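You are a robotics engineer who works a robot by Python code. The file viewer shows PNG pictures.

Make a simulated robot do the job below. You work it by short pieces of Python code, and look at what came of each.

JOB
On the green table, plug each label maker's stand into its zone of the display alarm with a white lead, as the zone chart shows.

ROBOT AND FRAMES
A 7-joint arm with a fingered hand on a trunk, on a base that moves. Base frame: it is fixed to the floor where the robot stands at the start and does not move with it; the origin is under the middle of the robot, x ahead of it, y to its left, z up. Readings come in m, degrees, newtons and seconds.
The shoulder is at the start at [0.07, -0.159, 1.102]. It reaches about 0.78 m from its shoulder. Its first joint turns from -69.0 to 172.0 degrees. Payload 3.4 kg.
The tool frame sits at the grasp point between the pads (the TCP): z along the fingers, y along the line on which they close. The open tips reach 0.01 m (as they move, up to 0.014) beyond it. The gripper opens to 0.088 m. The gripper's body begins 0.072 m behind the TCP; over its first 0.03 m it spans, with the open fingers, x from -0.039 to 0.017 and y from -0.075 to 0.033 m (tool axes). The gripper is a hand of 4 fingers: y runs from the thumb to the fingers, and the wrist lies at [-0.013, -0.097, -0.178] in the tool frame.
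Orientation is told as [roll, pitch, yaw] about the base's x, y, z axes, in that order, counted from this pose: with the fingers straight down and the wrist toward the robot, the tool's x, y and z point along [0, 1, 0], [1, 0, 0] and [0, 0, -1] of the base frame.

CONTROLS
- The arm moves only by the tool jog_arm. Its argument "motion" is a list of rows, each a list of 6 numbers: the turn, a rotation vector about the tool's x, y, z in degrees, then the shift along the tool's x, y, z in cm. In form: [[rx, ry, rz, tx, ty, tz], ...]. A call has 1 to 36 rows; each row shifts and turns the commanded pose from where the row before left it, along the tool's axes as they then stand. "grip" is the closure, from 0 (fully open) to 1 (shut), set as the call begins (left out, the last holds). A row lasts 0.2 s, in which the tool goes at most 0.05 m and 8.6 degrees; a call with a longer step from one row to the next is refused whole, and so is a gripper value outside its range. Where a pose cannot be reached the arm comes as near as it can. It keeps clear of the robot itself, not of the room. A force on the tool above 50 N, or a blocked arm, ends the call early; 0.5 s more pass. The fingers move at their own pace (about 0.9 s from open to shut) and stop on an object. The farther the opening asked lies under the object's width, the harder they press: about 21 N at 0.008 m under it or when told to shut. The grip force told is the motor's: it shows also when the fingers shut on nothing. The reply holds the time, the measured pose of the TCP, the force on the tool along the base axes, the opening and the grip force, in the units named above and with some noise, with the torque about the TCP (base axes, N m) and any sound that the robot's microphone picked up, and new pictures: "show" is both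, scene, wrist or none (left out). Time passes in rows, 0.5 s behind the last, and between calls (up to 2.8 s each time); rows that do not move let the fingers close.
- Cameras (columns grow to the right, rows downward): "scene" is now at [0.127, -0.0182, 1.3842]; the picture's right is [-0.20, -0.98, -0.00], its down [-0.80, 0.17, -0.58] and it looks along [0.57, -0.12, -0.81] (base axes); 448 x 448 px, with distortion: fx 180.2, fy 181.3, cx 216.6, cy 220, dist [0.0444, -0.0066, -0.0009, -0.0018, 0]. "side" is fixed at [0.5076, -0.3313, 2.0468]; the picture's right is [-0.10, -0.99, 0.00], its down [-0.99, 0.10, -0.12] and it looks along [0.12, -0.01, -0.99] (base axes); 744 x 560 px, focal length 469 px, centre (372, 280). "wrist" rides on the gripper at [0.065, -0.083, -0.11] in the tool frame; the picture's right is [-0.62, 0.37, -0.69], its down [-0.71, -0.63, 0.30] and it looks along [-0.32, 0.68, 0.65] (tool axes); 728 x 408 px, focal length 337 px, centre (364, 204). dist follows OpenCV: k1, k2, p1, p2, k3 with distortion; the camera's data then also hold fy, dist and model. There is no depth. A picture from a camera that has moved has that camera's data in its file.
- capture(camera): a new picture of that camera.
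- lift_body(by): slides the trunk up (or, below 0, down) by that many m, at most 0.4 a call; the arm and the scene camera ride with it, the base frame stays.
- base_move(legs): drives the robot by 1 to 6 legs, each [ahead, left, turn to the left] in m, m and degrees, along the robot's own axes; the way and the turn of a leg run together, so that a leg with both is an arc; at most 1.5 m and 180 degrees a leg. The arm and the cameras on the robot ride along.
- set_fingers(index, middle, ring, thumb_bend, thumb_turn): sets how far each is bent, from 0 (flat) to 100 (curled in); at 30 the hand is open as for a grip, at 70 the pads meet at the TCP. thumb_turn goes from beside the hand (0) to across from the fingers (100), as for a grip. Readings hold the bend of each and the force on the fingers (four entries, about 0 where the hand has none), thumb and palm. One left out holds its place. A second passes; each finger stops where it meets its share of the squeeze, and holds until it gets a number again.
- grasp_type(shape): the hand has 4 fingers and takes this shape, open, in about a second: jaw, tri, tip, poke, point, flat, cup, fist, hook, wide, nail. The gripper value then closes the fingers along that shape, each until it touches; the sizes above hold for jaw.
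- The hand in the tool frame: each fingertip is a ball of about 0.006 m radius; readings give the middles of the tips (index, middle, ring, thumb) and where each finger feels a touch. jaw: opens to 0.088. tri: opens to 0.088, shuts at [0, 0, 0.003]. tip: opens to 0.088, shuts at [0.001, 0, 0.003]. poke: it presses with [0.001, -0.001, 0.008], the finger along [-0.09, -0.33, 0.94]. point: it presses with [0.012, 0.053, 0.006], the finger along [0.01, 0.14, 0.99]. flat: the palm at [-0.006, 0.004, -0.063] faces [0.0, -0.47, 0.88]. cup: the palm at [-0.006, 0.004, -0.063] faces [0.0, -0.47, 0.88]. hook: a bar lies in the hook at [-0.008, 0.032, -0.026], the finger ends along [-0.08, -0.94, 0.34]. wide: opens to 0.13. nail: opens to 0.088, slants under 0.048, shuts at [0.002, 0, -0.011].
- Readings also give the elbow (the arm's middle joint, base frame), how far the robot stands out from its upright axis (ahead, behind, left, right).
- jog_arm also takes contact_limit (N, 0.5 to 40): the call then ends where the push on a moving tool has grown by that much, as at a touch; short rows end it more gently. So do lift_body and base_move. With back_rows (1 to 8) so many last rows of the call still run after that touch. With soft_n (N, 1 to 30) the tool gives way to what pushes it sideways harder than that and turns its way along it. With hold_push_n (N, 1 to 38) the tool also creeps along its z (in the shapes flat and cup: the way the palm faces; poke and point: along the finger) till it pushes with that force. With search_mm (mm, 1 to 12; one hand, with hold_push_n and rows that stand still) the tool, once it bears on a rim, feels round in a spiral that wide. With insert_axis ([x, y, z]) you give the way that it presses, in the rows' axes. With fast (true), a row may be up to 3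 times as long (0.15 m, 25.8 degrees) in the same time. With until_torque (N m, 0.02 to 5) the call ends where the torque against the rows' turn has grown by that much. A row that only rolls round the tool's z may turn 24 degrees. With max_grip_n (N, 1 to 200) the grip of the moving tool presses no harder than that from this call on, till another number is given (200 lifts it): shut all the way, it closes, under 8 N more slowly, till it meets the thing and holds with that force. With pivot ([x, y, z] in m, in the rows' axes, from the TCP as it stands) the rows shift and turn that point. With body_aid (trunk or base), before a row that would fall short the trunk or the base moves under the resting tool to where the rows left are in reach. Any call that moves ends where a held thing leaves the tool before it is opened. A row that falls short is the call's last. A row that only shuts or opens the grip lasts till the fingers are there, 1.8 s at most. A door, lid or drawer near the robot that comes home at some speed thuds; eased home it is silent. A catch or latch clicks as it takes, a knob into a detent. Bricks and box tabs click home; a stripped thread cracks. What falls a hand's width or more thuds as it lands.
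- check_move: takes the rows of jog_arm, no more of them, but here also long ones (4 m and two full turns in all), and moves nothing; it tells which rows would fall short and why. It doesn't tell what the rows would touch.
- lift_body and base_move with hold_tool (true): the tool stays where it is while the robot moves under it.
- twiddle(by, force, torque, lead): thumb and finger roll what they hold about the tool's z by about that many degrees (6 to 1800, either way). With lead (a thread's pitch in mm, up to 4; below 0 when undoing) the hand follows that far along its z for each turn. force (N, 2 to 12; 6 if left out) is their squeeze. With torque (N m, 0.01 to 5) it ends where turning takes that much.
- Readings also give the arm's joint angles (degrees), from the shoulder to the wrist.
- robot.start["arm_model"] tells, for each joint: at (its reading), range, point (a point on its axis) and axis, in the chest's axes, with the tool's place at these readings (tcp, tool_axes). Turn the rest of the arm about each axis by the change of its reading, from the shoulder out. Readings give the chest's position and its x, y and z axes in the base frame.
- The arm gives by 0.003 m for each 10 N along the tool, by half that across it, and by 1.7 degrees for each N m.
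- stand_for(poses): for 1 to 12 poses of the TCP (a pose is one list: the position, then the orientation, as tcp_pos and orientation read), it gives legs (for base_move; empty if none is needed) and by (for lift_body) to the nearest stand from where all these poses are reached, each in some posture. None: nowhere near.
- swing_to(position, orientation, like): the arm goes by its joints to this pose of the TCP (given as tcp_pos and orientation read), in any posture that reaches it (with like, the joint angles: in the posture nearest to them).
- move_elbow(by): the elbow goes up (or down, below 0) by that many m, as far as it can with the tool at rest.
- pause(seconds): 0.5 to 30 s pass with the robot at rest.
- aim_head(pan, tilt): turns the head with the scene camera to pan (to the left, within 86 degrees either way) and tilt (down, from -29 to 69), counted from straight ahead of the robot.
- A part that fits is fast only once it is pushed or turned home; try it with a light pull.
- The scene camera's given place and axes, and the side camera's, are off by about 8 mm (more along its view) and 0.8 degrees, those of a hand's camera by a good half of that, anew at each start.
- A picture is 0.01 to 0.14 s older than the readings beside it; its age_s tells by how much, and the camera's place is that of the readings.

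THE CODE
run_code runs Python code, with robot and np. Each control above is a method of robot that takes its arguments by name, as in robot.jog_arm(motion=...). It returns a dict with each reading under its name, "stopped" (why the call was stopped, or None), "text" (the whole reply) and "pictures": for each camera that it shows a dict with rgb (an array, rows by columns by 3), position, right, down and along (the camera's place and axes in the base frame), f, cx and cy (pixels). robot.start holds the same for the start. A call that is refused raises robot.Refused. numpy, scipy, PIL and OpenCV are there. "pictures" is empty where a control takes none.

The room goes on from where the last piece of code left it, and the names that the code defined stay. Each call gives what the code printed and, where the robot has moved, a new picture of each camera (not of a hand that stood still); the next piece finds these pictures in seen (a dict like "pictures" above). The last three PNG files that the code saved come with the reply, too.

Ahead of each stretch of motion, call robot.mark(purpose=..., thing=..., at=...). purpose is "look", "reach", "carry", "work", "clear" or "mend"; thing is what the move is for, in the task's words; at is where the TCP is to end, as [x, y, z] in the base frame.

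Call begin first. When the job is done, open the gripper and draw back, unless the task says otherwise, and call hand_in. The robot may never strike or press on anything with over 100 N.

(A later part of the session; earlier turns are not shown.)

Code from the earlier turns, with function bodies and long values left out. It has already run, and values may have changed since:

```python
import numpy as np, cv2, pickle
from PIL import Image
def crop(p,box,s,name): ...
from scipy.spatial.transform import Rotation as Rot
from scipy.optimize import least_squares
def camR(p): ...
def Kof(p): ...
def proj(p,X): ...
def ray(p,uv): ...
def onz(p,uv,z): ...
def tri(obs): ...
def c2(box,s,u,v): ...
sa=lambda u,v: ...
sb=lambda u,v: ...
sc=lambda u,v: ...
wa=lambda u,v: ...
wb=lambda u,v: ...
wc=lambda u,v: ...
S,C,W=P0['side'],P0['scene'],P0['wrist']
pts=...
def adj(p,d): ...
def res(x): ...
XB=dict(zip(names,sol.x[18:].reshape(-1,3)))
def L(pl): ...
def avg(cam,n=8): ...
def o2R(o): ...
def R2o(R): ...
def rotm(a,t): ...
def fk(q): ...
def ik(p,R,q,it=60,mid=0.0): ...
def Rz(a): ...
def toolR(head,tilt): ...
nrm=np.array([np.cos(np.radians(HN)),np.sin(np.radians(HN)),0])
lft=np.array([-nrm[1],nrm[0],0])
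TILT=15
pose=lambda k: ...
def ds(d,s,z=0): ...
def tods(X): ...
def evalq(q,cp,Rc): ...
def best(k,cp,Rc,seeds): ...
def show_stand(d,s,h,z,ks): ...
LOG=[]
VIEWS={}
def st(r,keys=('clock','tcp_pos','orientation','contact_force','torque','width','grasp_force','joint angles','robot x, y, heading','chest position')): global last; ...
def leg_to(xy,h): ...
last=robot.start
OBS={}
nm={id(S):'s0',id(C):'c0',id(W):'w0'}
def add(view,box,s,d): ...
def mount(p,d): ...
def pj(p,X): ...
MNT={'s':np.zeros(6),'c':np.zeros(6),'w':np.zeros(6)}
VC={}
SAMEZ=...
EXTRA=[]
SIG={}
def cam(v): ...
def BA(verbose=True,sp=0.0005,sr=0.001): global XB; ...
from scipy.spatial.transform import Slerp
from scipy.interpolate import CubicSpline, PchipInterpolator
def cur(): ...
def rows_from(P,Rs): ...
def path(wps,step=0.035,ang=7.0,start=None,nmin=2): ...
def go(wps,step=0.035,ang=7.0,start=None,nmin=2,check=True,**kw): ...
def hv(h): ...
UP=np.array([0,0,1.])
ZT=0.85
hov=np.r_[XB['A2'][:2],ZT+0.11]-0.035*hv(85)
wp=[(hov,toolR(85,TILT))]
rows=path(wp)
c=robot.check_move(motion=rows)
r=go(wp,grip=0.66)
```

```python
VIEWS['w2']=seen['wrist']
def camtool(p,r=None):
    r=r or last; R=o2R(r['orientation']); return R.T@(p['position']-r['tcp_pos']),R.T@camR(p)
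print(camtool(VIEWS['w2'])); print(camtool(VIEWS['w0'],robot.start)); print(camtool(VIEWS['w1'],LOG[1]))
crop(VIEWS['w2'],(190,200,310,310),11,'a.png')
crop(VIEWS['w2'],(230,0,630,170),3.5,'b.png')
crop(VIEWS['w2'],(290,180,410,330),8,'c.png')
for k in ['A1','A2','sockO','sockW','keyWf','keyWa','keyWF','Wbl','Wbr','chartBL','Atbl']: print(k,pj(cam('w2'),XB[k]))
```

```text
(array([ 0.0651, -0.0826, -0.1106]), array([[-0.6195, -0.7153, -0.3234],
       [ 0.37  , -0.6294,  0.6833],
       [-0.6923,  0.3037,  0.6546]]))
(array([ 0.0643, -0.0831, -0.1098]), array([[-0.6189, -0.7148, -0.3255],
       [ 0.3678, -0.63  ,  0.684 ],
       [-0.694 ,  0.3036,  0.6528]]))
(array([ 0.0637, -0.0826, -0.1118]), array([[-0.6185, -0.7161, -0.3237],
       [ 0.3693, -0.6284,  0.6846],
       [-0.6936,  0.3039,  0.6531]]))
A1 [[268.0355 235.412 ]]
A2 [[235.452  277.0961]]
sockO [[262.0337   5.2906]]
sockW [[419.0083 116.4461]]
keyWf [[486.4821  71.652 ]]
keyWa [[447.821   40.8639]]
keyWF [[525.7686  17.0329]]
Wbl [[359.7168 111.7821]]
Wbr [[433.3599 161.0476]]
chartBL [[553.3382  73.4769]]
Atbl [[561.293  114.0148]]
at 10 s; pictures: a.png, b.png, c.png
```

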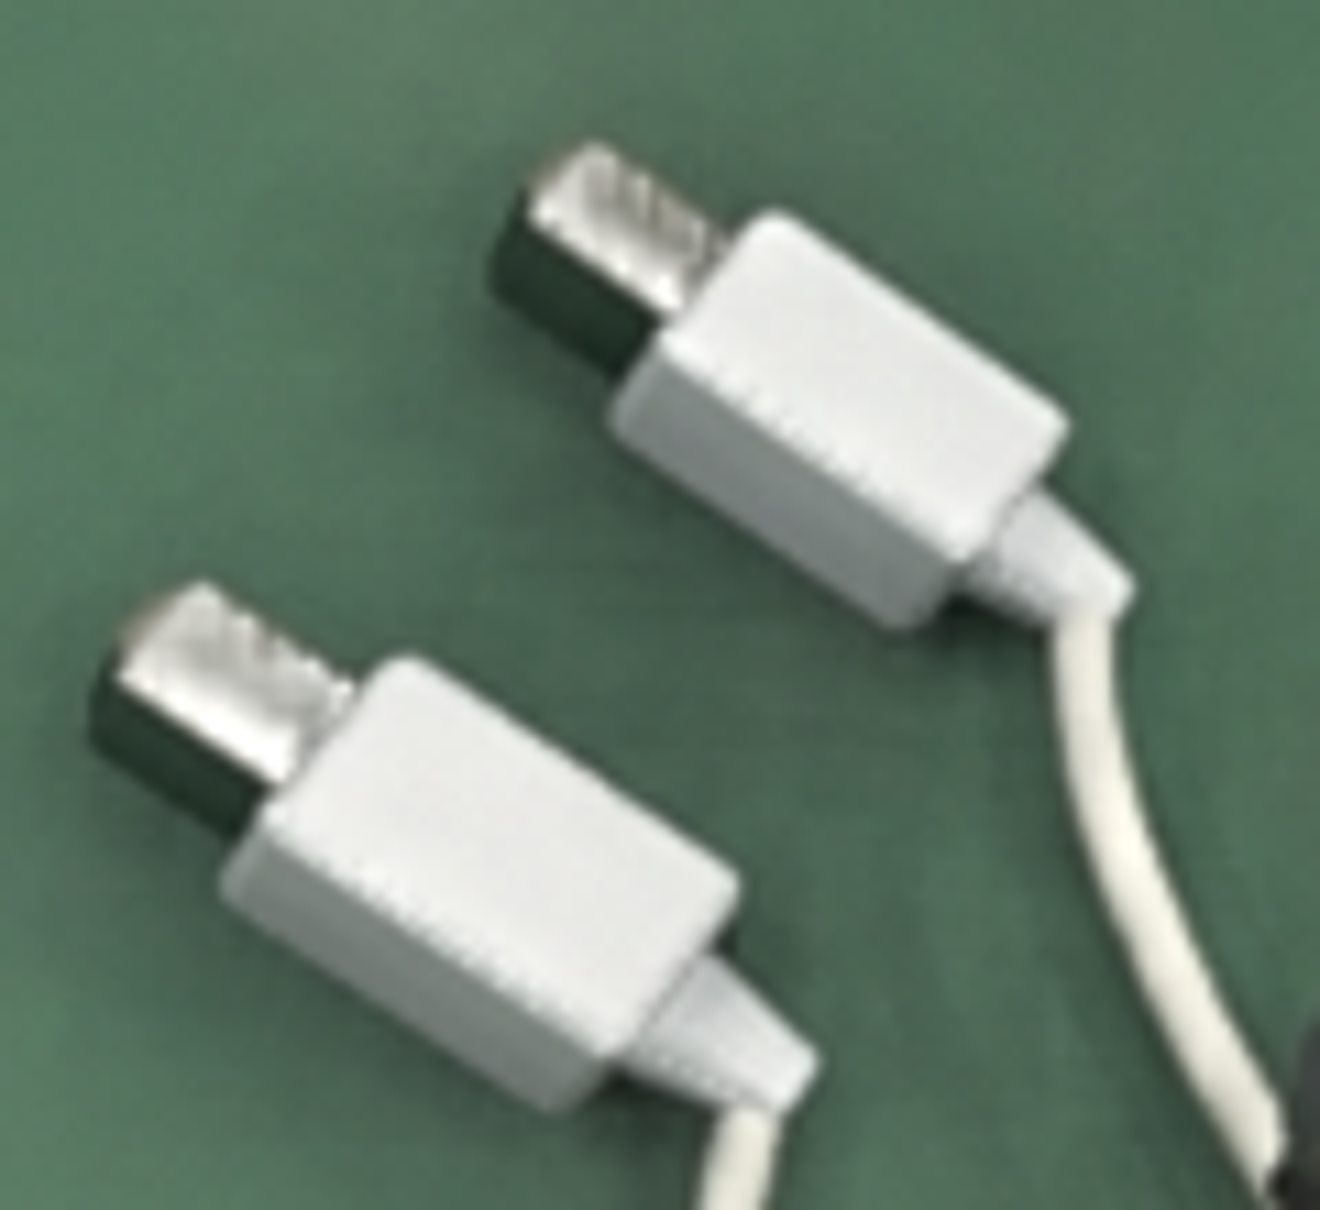

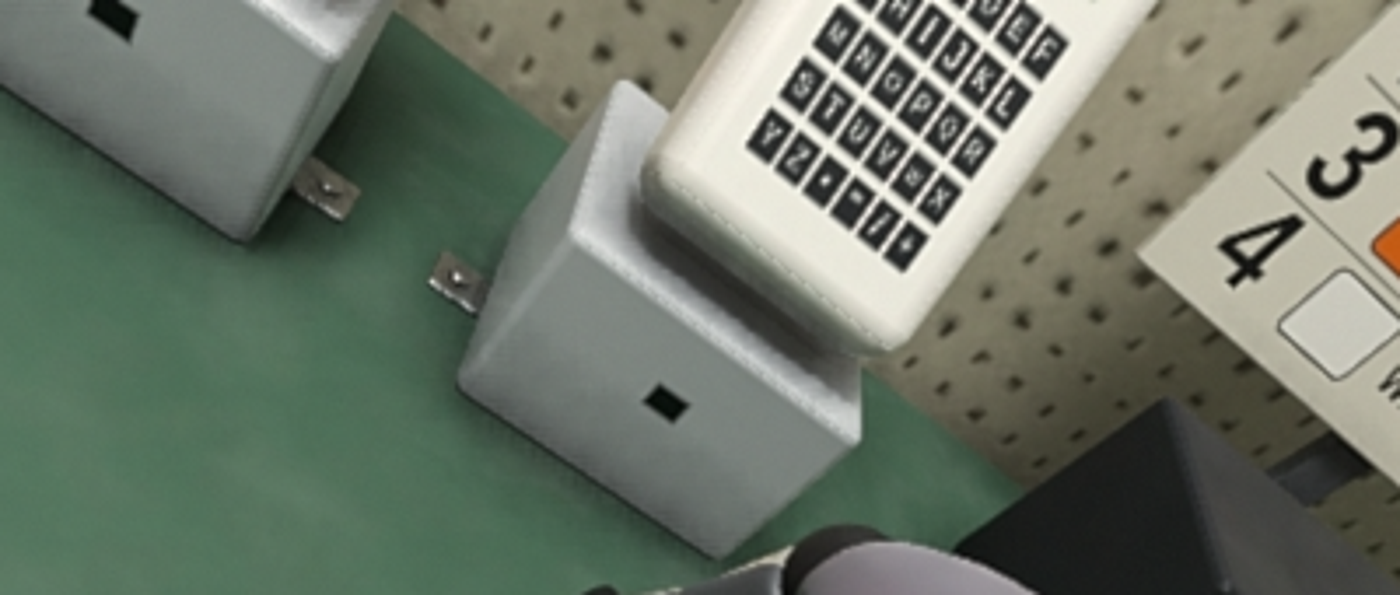

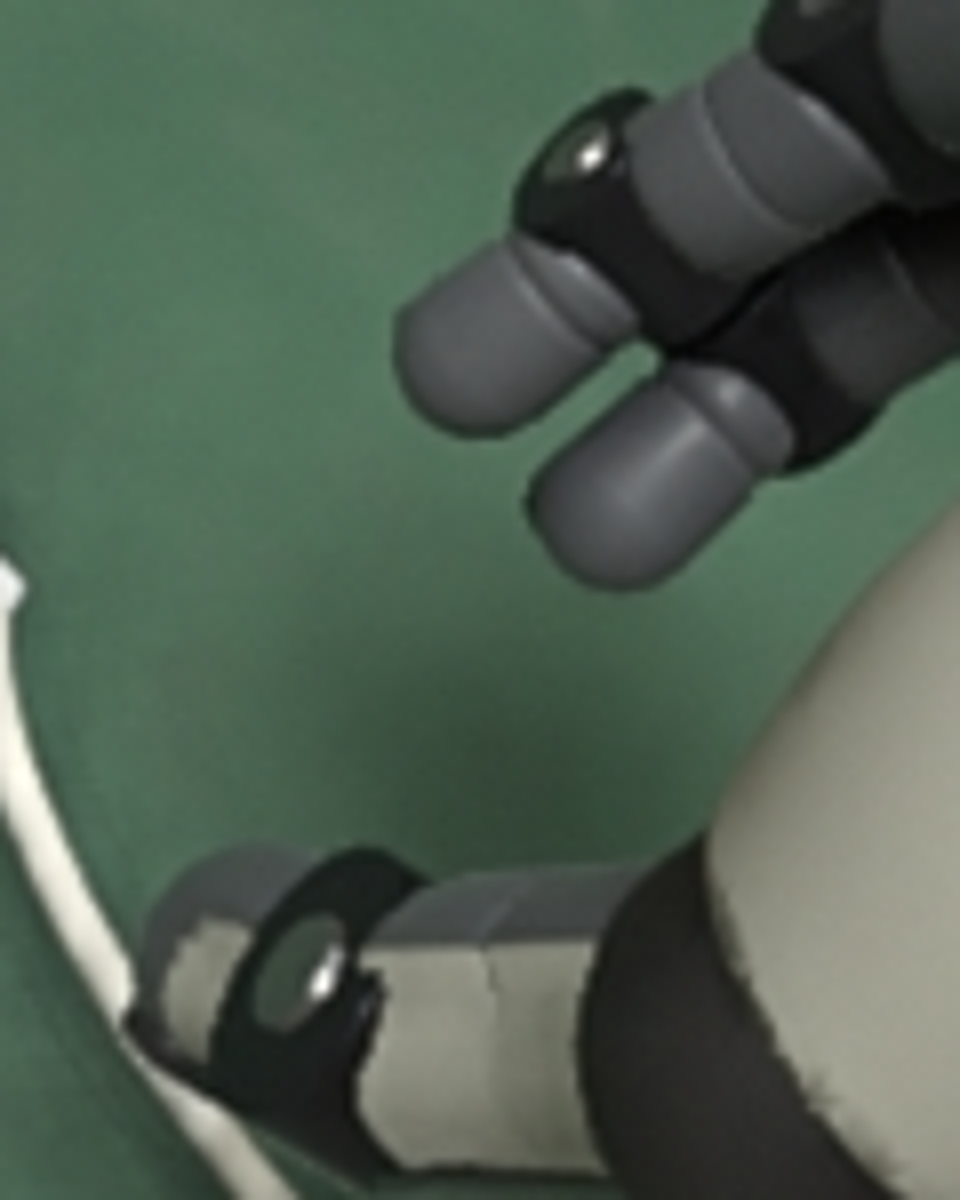

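```python
CT=[camtool(VIEWS['w2'],LOG[-1]),camtool(VIEWS['w0'],robot.start),camtool(VIEWS['w1'],LOG[1])]
def nominal():
    return np.mean([c[0] for c in CT],0),Rot.from_matrix([c[1] for c in CT]).mean().as_matrix()
def toolcam(M=None):
    p,R=nominal(); c=dict(position=p,right=R[:,0],down=R[:,1],along=R[:,2],f=336.7,cx=364.,cy=204.)
    return mount(c,MNT['w'] if M is None else M)
add('w2',(190,200),11,dict(A1=(866,385),A2=(504,852)))
add('w2',(230,0),3.5,dict(sockW=(666,403),sockO=(113,17),keyWf=(906,247),keyWa=(769,137),keyWF=(1046,54),Wbl=(455,385),Wbr=(719,561),chartBL=(1137,253),Atbl=(1170,396)))
TIPS=[(np.array([0.0067,0.021,0.0023]),c2((290,180),8,484,350)),(np.array([-0.0066,0.0213,0.0032]),c2((290,180),8,620,502)),(np.array([0.0005,-0.0222,0.0031]),c2((290,180),8,255,960))]
print([pj(toolcam(),t)[0]-uv for t,uv in TIPS],[pj(toolcam(np.zeros(6)),t)[0]-uv for t,uv in TIPS])
EXTRA[:]=[lambda X,M:np.concatenate([(pj(toolcam(M['w']),t)[0]-uv)/1.2 for t,uv in TIPS])]
BA()
print([pj(toolcam(),t)[0]-uv for t,uv in TIPS]); print(VC)
```

```text
[array([ 1.8533, -3.001 ]), array([-0.665 , -4.5858]), array([-0.7892, -4.2111])] [array([4.9805, 1.9599]), array([3.6682, 1.4863]), array([0.5917, 8.5085])]
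rms 0.7293715838809164 
mount {'s': array([ 0.0025,  0.0015,  0.0065, -0.0014, -0.0049,  0.0014]), 'c': array([ 0.0018,  0.0023,  0.0087,  0.0047, -0.0057,  0.0048]), 'w': array([ 0.0015, -0.0013, -0.0117, -0.0073,  0.0022, -0.0054])} 
sd w [0.0006 0.0009 0.0025 0.0031 0.0023 0.0027]
A1 [ 0.624  -0.1035  0.8658] [1.4 0.9 2.4] {'s0': 0.2, 'c0': 0.2, 'w0': 0.1, 'c1': 0.5, 'w2': 0.0}
A2 [ 0.584  -0.101   0.8659] [1.4 1.  2.4] {'s0': 0.2, 'c0': 0.2, 'w0': 0.3, 'c1': 0.1, 'w2': 0.1}
B1 [ 0.5466 -0.2521  0.8656] [1.7 1.2 2.4] {'s0': 0.4, 'c0': 0.4, 'w0': 0.3, 'c1': 0.0}
B2 [ 0.5082 -0.2645  0.8658] [1.7 1.2 2.4] {'s0': 0.1, 'c0': 0.2, 'w0': 0.1, 'c1': 0.2}
C1 [ 0.4731 -0.1476  0.8655] [1.5 1.2 2.4] {'s0': 0.1, 'c0': 0.4, 'w0': 0.2, 'c1': 0.4}
C2 [ 0.4336 -0.154   0.8657] [1.4 1.3 2.4] {'s0': 0.1, 'c0': 0.3, 'w0': 0.1, 'c1': 0.1}
sockO [0.8201 0.0277 0.8955] [1.6 1.1 2.4] {'s0': 0.2, 'c0': 0.2, 'c1': 0.0, 'w2': 0.2}
sockW [ 0.8445 -0.1703  0.8958] [1.5 1.  2.3] {'s0': 0.2, 'c0': 0.1, 'w0': 0.0, 'w1': 0.1, 'c1': 0.1, 'w2': 0.2}
z1 [ 0.8714 -0.3939  0.896 ] [1.9 1.2 2.5] {'s0': 0.1, 'c0': 0.3, 'w0': 0.2, 'w1': 0.2, 'c1': 0.2}
z2 [ 0.8772 -0.444   0.8959] [2.  1.2 2.5] {'s0': 0.5, 'c0': 0.2, 'w0': 0.4, 'w1': 0.0, 'c1': 0.1}
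z3 [ 0.8832 -0.494   0.8961] [2.1 1.3 2.5] {'s0': 1.0, 'c0': 0.1, 'w1': 0.2, 'c1': 0.1}
z4 [ 0.8891 -0.5437  0.8961] [2.3 1.4 2.5] {'s0': 1.6, 'c0': 0.1, 'w1': 0.3, 'c1': 0.1}
tabFL [0.375  0.1322 0.8534] [2.1 2.1 2.5] {'s0': 0.4, 'c0': 0.9}
tabBL [1.0171 0.2103 0.8535] [2.3 2.1 2.5] {'s0': 0.2, 'c0': 0.9}
Wbl [ 0.8398 -0.112   0.8538] [1.5 1.  2.4] {'s0': 0.3, 'c0': 0.4, 'w0': 0.8, 'w1': 0.1, 'w2': 0.6}
Wbr [ 0.8534 -0.2279  0.8541] [1.6 1.1 2.4] {'s0': 0.7, 'c0': 0.2, 'w0': 0.6, 'w1': 0.1, 'w2': 0.2}
Abl [ 0.8701 -0.3617  0.8536] [1.9 1.2 2.5] {'s0': 0.3, 'c0': 0.5, 'w0': 0.1, 'w1': 0.4, 'c1': 0.4}
Atl [ 0.8708 -0.3614  0.9586] [1.9 1.1 2.4] {'s0': 1.6, 'c0': 1.7, 'w0': 0.2, 'w1': 0.5, 'c1': 0.7}
Atr [ 0.8963 -0.576   0.959 ] [2.3 1.4 2.4] {'s0': 0.2, 'c0': 0.3, 'w1': 0.2, 'c1': 0.3}
Atbl [ 0.9847 -0.3473  0.9591] [1.8 1.3 2.4] {'s0': 0.3, 'c0': 0.0, 'w0': 0.5, 'w1': 0.2, 'c1': 0.8, 'w2': 0.3}
x1 [ 0.5556 -0.3581  0.8604] [2.3 1.5 3.2] {'s0': 0.7, 'c0': 0.4, 'w0': 0.3, 'c1': 0.4}
x2 [ 0.6057 -0.4315  0.854 ] [2.4 1.8 3.3] {'s0': 1.2, 'c0': 1.1, 'w0': 0.5, 'c1': 1.3}
x3 [ 0.545  -0.4271  0.8541] [2.1 1.6 2.8] {'s0': 0.6, 'c0': 0.7, 'w0': 0.6, 'c1': 0.3}
chartBL [ 1.0116 -0.3014  0.9816] [1.9 1.3 2.5] {'s0': 0.2, 'c0': 0.1, 'w0': 0.3, 'c1': 0.5, 'w1': 0.7, 'w2': 0.2}
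tabFR [ 0.5189 -1.0501  0.8533] [3.8 3.7 2.5] {'s0': 0.3, 'c0': 1.3}
Abr [ 0.8957 -0.576   0.8537] [2.6 1.6 2.5] {'w1': 0.2, 'c1': 0.5}
Atbr [ 1.0095 -0.5622  0.9591] [2.5 1.6 2.5] {'w1': 0.1, 'c1': 0.8, 's0': 0.2}
keyWf [ 0.8666 -0.1947  0.9735] [1.5 1.  2.2] {'w1': 0.1, 'w0': 0.2, 'w2': 0.2}
keyWa [ 0.8603 -0.1412  0.9731] [1.6 0.9 2.2] {'w1': 0.2, 'w0': 0.2, 'w2': 0.0}
keyWF [ 0.8999 -0.1914  1.0258] [1.5 1.  2.2] {'w1': 0.1, 'w0': 0.3, 'w2': 0.2}
sockT [ 0.9158 -0.7657  0.8958] [3.1 2.4 2.4] {'c1': 0.7, 's0': 0.4}
[array([1.8325, 0.4514]), array([-0.5331, -1.1979]), array([-0.7076,  0.3138])]
{'c0': array([-0.0001, -0.0001, -0.0001,  0.0005,  0.0002,  0.0002]), 'c1': array([ 0.0001,  0.0002,  0.0001, -0.0005, -0.0003, -0.0001]), 's0': array([ 0.    ,  0.    ,  0.    , -0.    , -0.0001,  0.    ]), 'w0': array([ 0.0001,  0.    , -0.0004,  0.0001,  0.0004, -0.    ]), 'w1': array([-0.    , -0.0001,  0.0001,  0.0001, -0.    , -0.0003]), 'w2': array([-0.    ,  0.0001,  0.0002, -0.0004, -0.0002,  0.0001])}
at 10 s; pictures: none, as the robot has not moved
```

```python
from PIL import ImageDraw
def plug_pts(D):
    Lb,Wb,Hb,Ln,Wn,Hn=D; P={}
    for a,x in (('f',Lb/2),('b',-Lb/2)):
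        for b,y in (('l',Wb/2),('r',-Wb/2)):
            for c,z in (('t',Hb/2),('u',-Hb/2)): P[a+b+c]=np.array([x,y,z])
    for a,x in (('N',Lb/2+Ln),('n',Lb/2)):
        for b,y in (('l',Wn/2),('r',-Wn/2)):
            for c,z in (('t',Hn/2),('u',-Hn/2)): P[a+b+c]=np.array([x,y,z])
    return P
EDG=[(a+p,a+q) for a in 'fbNn' for p,q in (('lt','rt'),('rt','ru'),('ru','lu'),('lu','lt'))]+[(a+p,b+p) for a,b in ('fb','Nn') for p in ('lt','rt','ru','lu')]
def overlay(c,rgb,plugs,box,s,name,points=(),segs=()):
    im=Image.fromarray(rgb).crop(box); im=im.resize((int(im.width*s),int(im.height*s)),Image.BICUBIC); d=ImageDraw.Draw(im)
    f=lambda X:tuple((pj(c,X)[0]+0.5-box[:2])*s)
    for p,R in plugs:
        P=plug_pts(PD)
        for a,b in EDG: d.line([f(p+R@P[a]),f(p+R@P[b])],fill=(255,0,0),width=1)
    for X in points:
        u,v=f(X); d.line([u-6,v,u+6,v],fill=(0,255,255)); d.line([u,v-6,u,v+6],fill=(0,255,255))
    for a,b in segs: d.line([f(a),f(b)],fill=(255,255,0),width=1)
    im.save(name)
o2={'flt':(256,820),'frt':(403,643),'brt':(749,885),'blt':(606,1068),'flu':(213,890),'blu':(556,1123),'Nrt':(198,574),'Nlu':(76,724),'Nlt':(104,662)}
o1={'flt':(655,343),'frt':(772,200),'brt':(1077,425),'blt':(960,570),'flu':(603,420),'blu':(903,640),'Nrt':(594,135),'Nlu':(480,275),'Nlt':(518,205)}
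c=cam('w2'); ztop=XB['A2'][2]
def rs(x):
    P=plug_pts(x[:6]); r=[]
    for o,y in ((o2,x[6:9]),(o1,x[9:12])):
        for k,uv in o.items(): r+=list(pj(c,np.r_[y[:2],ztop-x[2]/2]+Rz(y[2])@P[k])[0]-c2((190,200),11,*uv))
    return r
s=least_squares(rs,[0.027,0.016,0.012,0.012,0.01,0.008,0.584,-0.101,85,0.624,-0.1035,85],x_scale='jac'); print(s.x*1000,np.round(s.fun,1))
PD=s.x[:6]; x=s.x
overlay(c,VIEWS['w2']['rgb'],[(np.r_[y[:2],ztop-x[2]/2],Rz(y[2])) for y in (x[6:9],x[9:12])],(190,200,310,310),11,'a.png')
A2p=x[6:9].copy(); A1p=x[9:12].copy()
crop(VIEWS['w2'],(405,100,435,130),30,'b.png')
```

```text
[   25.303     13.9158    12.9477    12.4232     7.7566    10.2671   583.9531  -101.175  85482.5072   624.0207  -103.5539 85489.1624] [-0.3  0.1  0.3  0.1 -0.3 -0.1  0.4 -0.1 -0.1 -0.1 -0.1  0.2 -0.2 -0.5  0.2  0.   0.2  0.3 -0.2 -0.   0.2  0.3 -0.4 -0.   0.4  0.  -0.2  0.1 -0.  -0.1 -0.2
 -0.4  0.3 -0.2  0.2  0.2]
at 10 s; pictures: a.png, b.png
```

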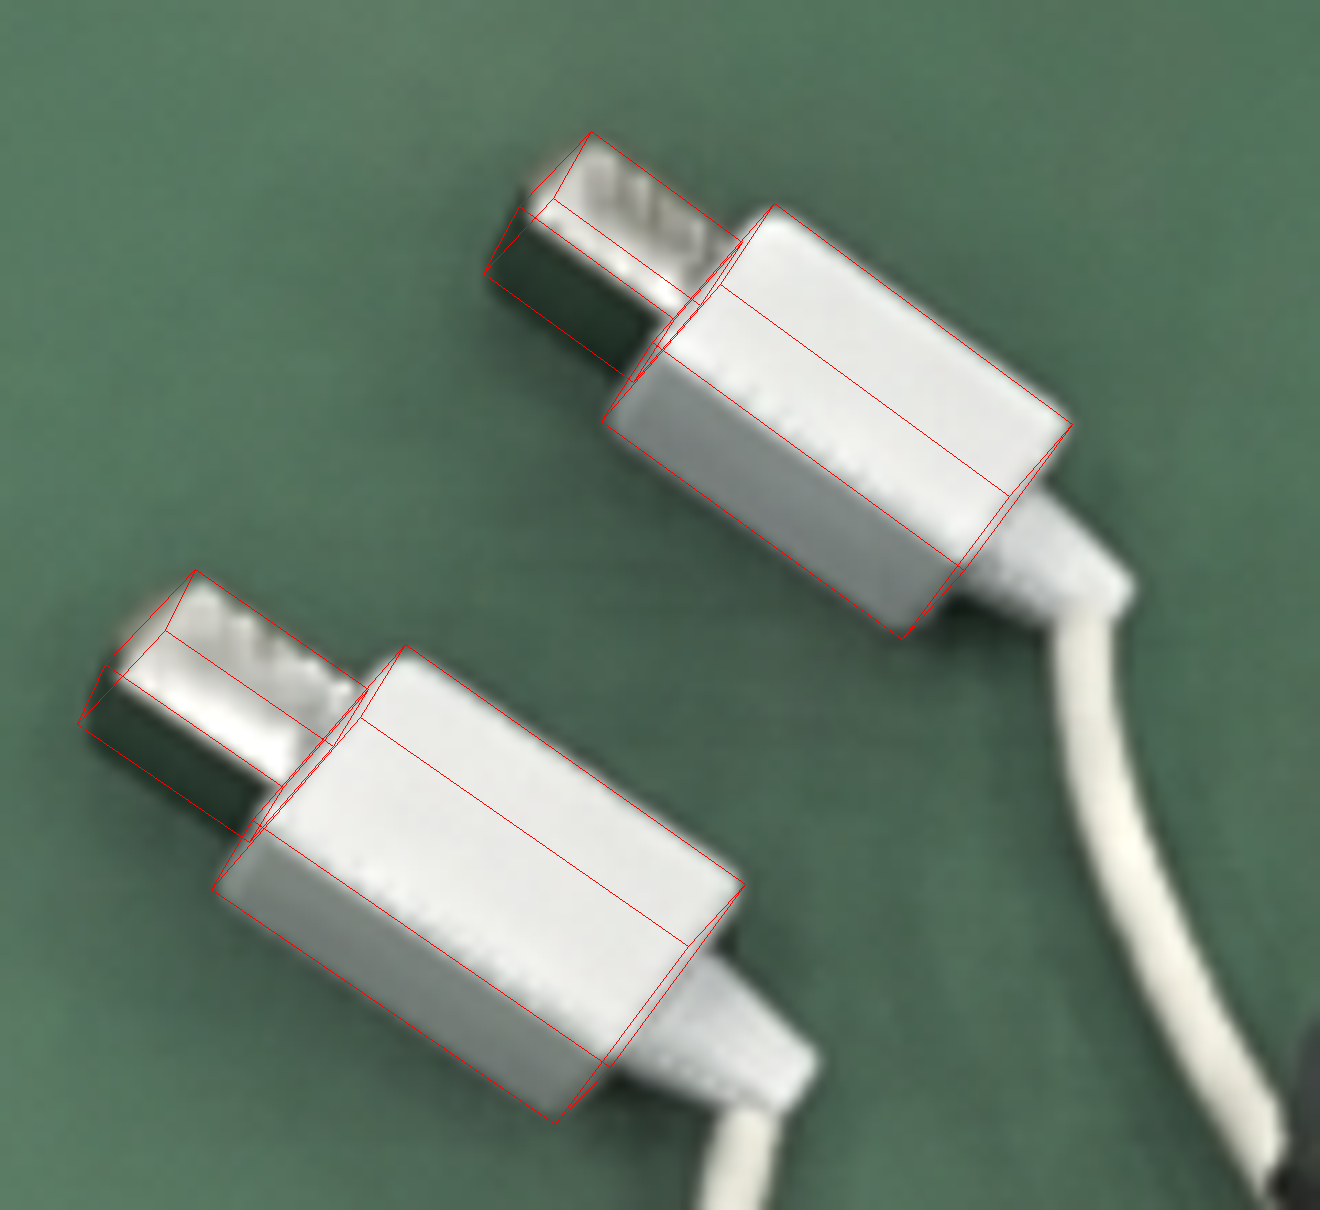

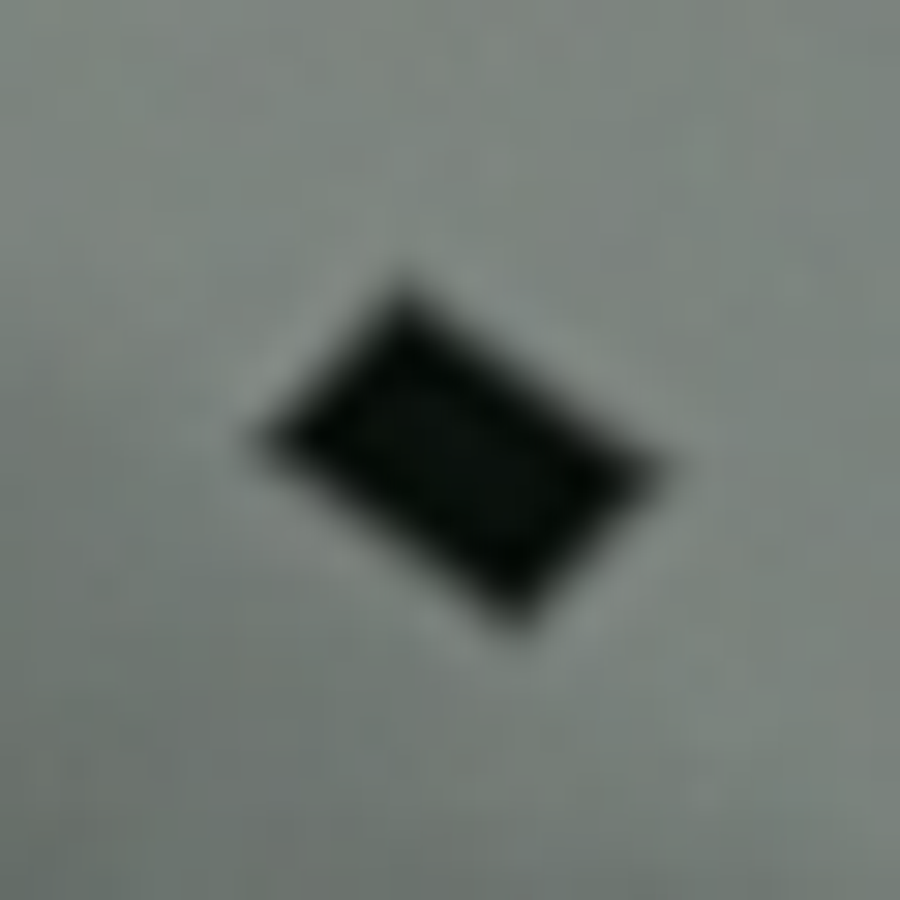

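```python
def onplane(c,uv,p0,n):
    v=ray(c,uv); t=((p0-c['position'])@n)/(v@n); return c['position']+v*t[:,None]
d=XB['z4']-XB['z1']; print(np.degrees(np.arctan2(d[1],d[0]))+90, np.degrees(np.arctan2(*(XB['sockT']-XB['sockO'])[[1,0]]))+90)
X=onplane(cam('w2'),np.array([c2((405,100),30,*p) for p in [(405,270),(685,465),(518,640),(240,435)]]),XB['sockW'],nrm)
print(1000*np.c_[(X-XB['sockW'])@lft,(X-XB['sockW'])[:,2]])
Wq,ps=avg('wrist',6); print(np.abs(ps[0]['rgb'].astype(int)-ps[1]['rgb']).mean(), ps[0]['position'],ps[1]['position'],VIEWS['w2']['position'])
g=(255*(Wq['rgb']/255.)**0.6).astype(np.uint8)
crop(g,(190,243,235,288),28,'a.png'); crop(g,(226,205,271,250),28,'b.png')
g=(255*(VIEWS['w0']['rgb']/255.)**0.6).astype(np.uint8); crop(g,(90,140,170,210),17,'c.png')
```

```text
6.717153055921202 6.873573417497326
[[ 6.8812  5.2572]
 [-6.7455  5.3677]
 [-6.8937 -4.8907]
 [ 7.2081 -4.4965]]
1.0858516483516483 [ 0.4998 -0.0979  1.0834] [ 0.4998 -0.0979  1.0834] [ 0.4998 -0.0979  1.0834]
at 10 s; pictures: a.png, b.png, c.png
```

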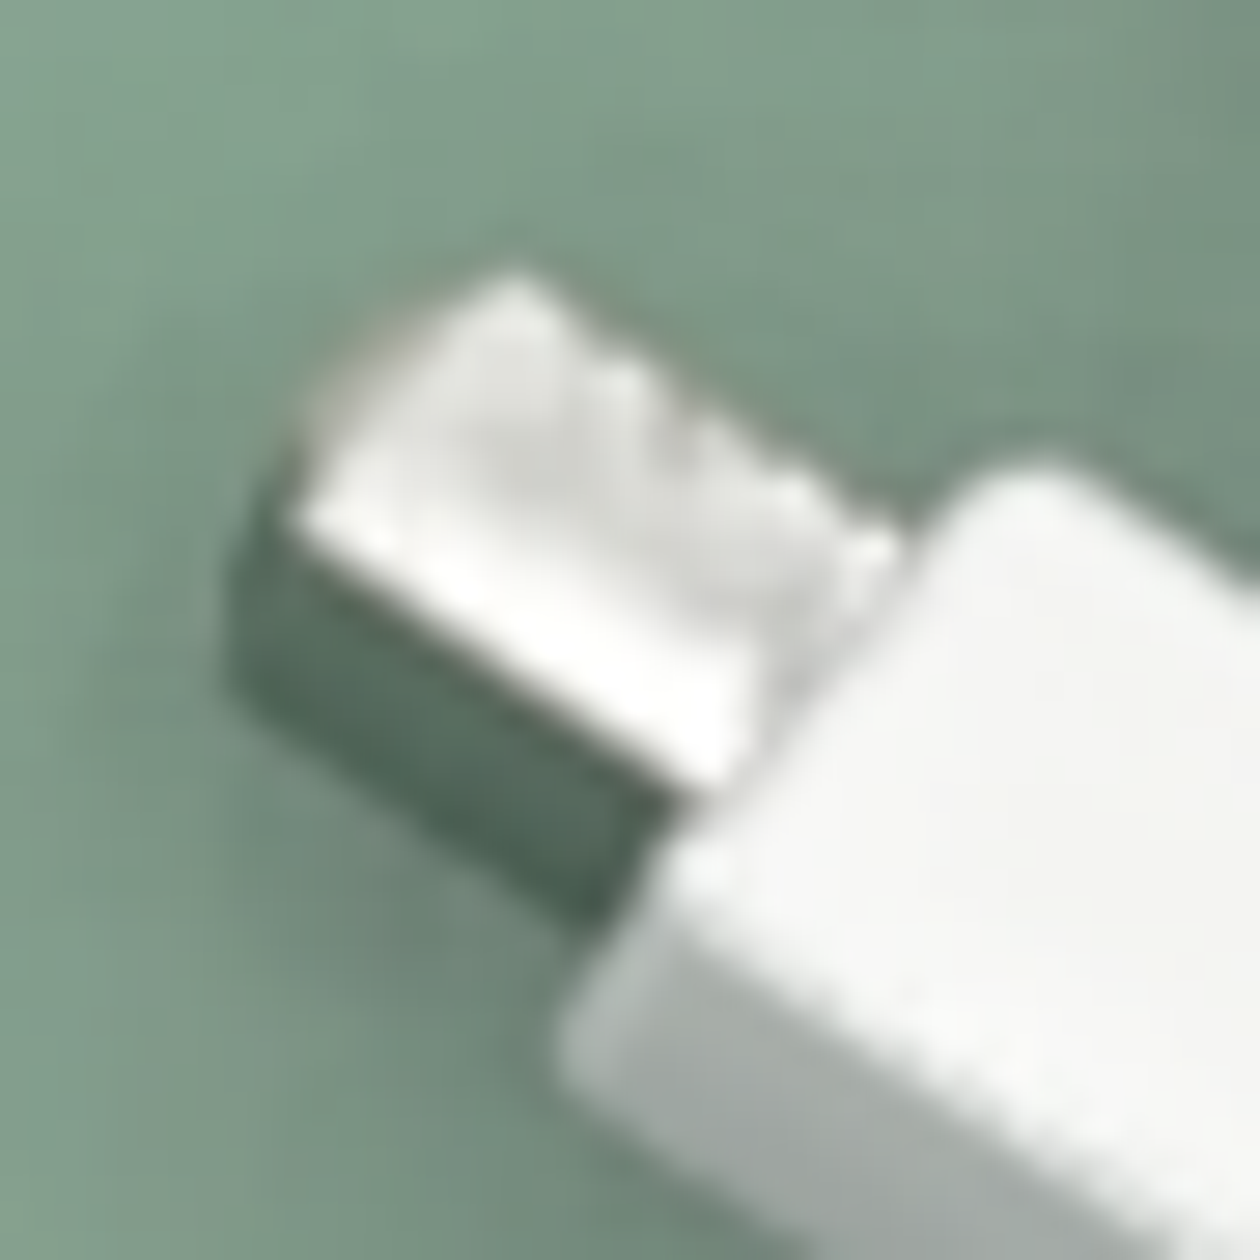

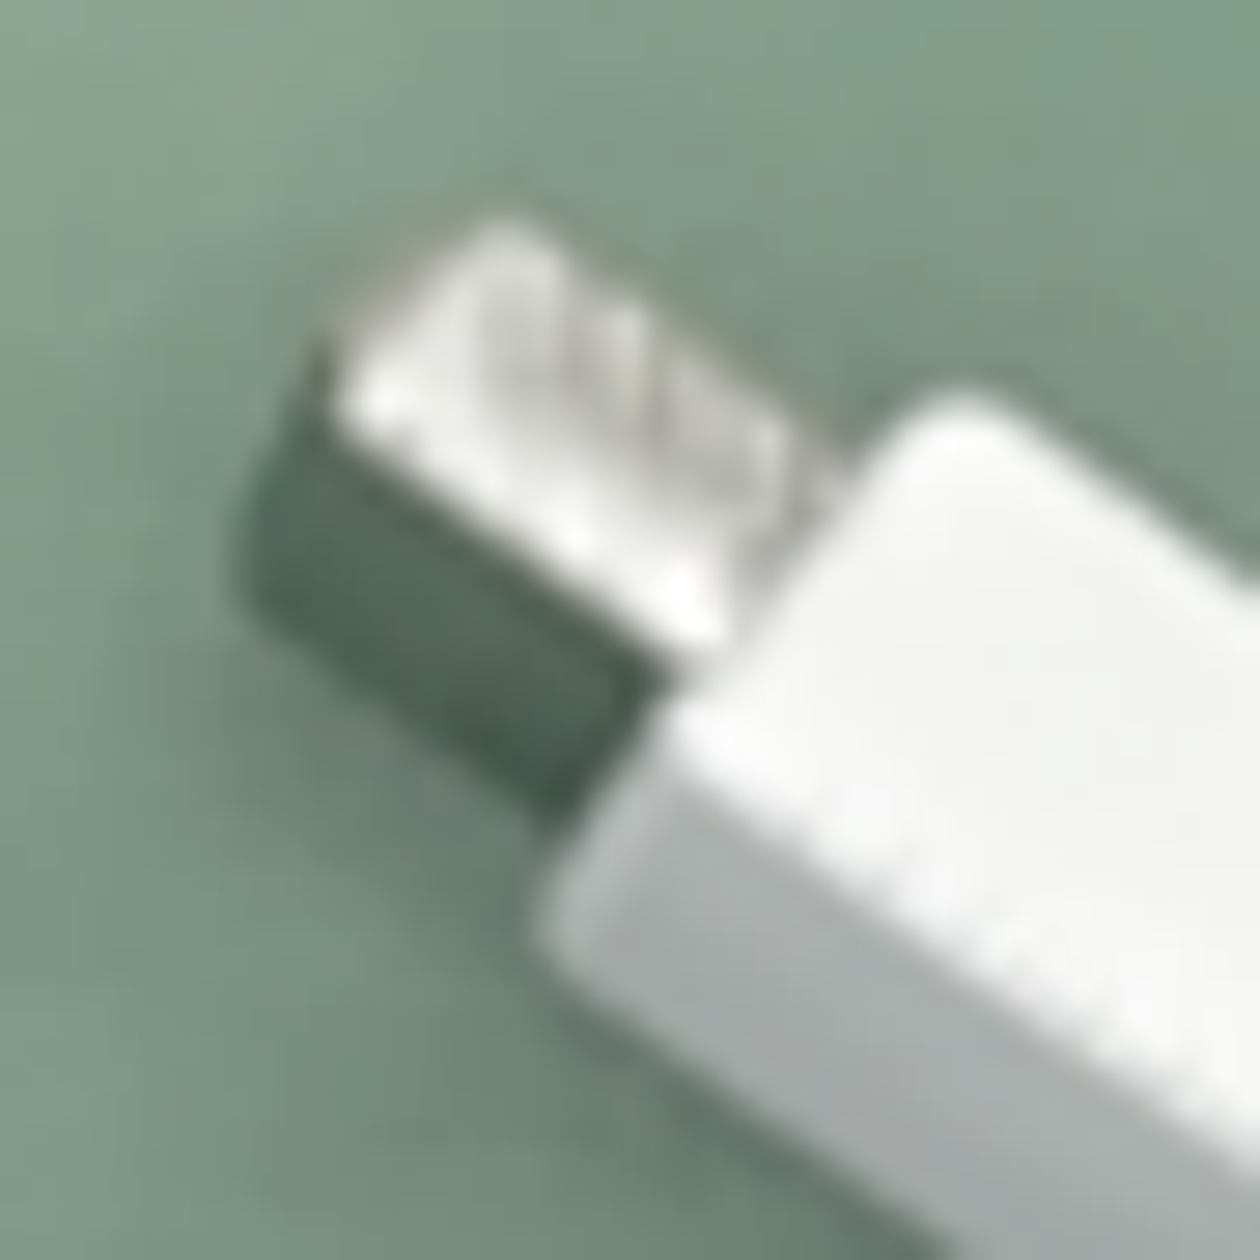

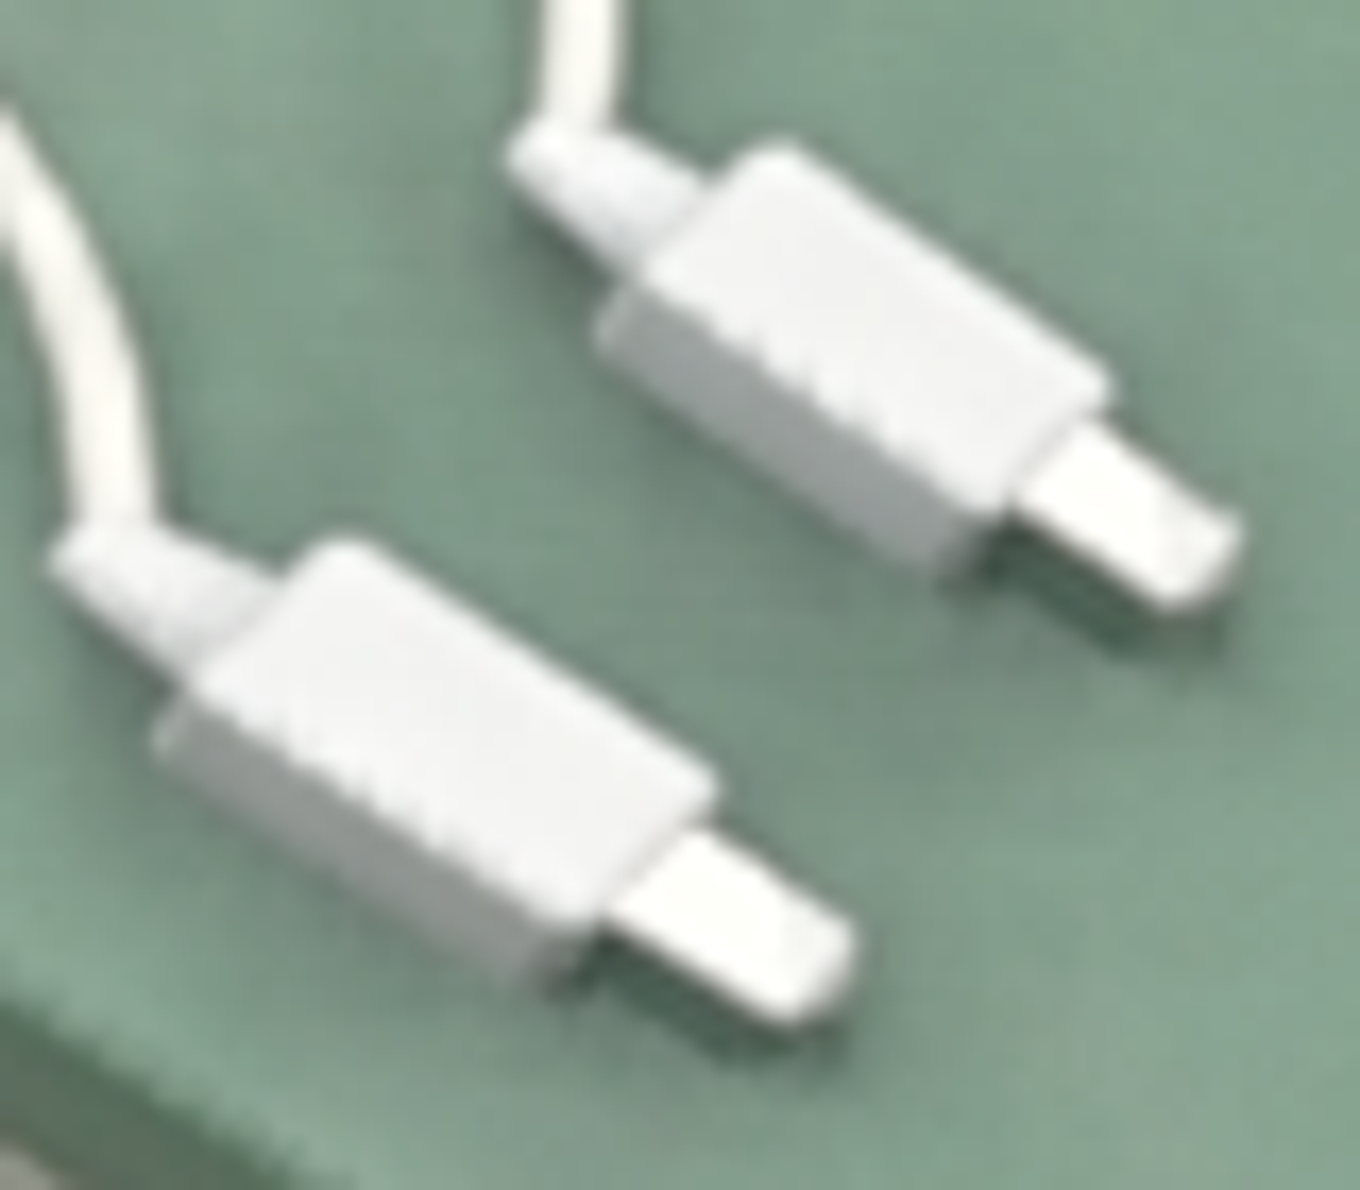

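```python
TILT=12; HN=6.8; nrm=hv(HN); lft=hv(HN+90)
def curc(p):
    t,Rc=nominal(); R=camR(p)@Rc.T; return p['position']-R@t,R
ZT=0.8532
g=np.r_[A2p[:2],ZT+0.0108]-0.003*hv(A2p[2]); Rg=toolR(A2p[2],TILT)
r=go([(g+0.045*UP-0.004*hv(A2p[2]),Rg),(g+0.012*UP,Rg)],step=0.022,start=curc(VIEWS['w2']),show='wrist')
print(r['fingertips'])
```

```text
stopped: None | clock=12.1 tcp_pos=[0.5834, -0.1015, 0.8753] orientation=[11.9, 0.1, -4.7] contact_force=[0.0, 0.0, 0.1] torque=[0.0, -0.02, -0.02] width=0.0295 grasp_force=0.1 joint angles=[98.7, -8.9, 56.7, 77.7, 69.8, 75.0, -39.0] robot x, y, heading=[0.244, -0.52, 37.9] chest position=[0.2461, -0.5211, 1.1653]
   extra {"joints allow a turn about the tool's z of": [60.0, -190.0]}
   rows 7 err mm [-0.3  2.7 -0.7] deg [-0.09  0.11 -0.18]
[[0.0067, 0.021, 0.0023], [-0.0066, 0.0213, 0.0032], [-0.0213, -0.0057, -0.0463], [0.0005, -0.0222, 0.0031]]
at 12 s; pictures: scene, wrist, side
```

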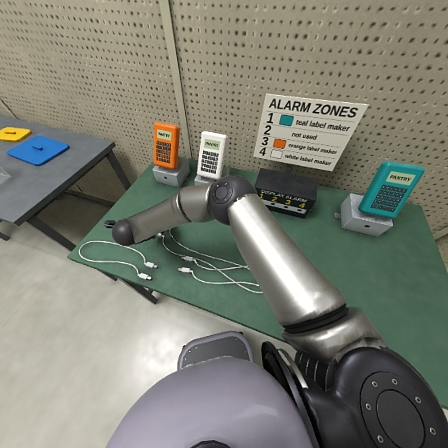

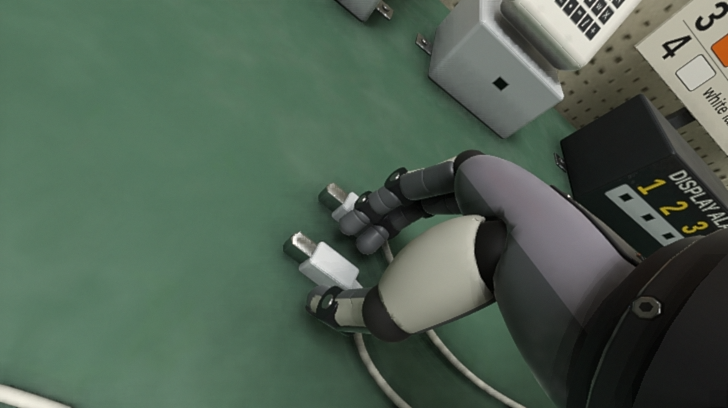

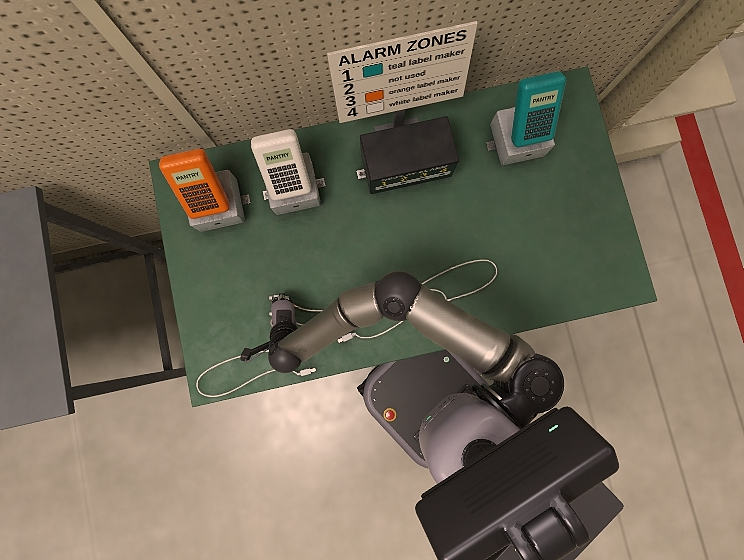

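```python
VIEWS['w3'],_=avg('wrist',4); CT.append(camtool(VIEWS['w3'],LOG[-1])); print(CT[-1]); print(curc(VIEWS['w3'])[0],g)
c=cam('w3')
overlay(c,VIEWS['w3']['rgb'],[(np.r_[y[:2],ztop-PD[2]/2],Rz(y[2])) for y in (A2p,A1p)],(270,170,400,330),9,'a.png')
crop(VIEWS['w3'],(400,0,728,260),4.5,'b.png')
crop((255*(VIEWS['w3']['rgb']/255.)**0.7).astype(np.uint8),(275,222,370,300),15,'c.png')
```

```text
(array([ 0.0625, -0.0826, -0.112 ]), array([[-0.6201, -0.7142, -0.3247],
       [ 0.3694, -0.6309,  0.6823],
       [-0.6921,  0.3031,  0.655 ]]))
[ 0.5831 -0.103   0.8758] [ 0.5837 -0.1042  0.864 ]
at 12 s; pictures: a.png, b.png, c.png
```

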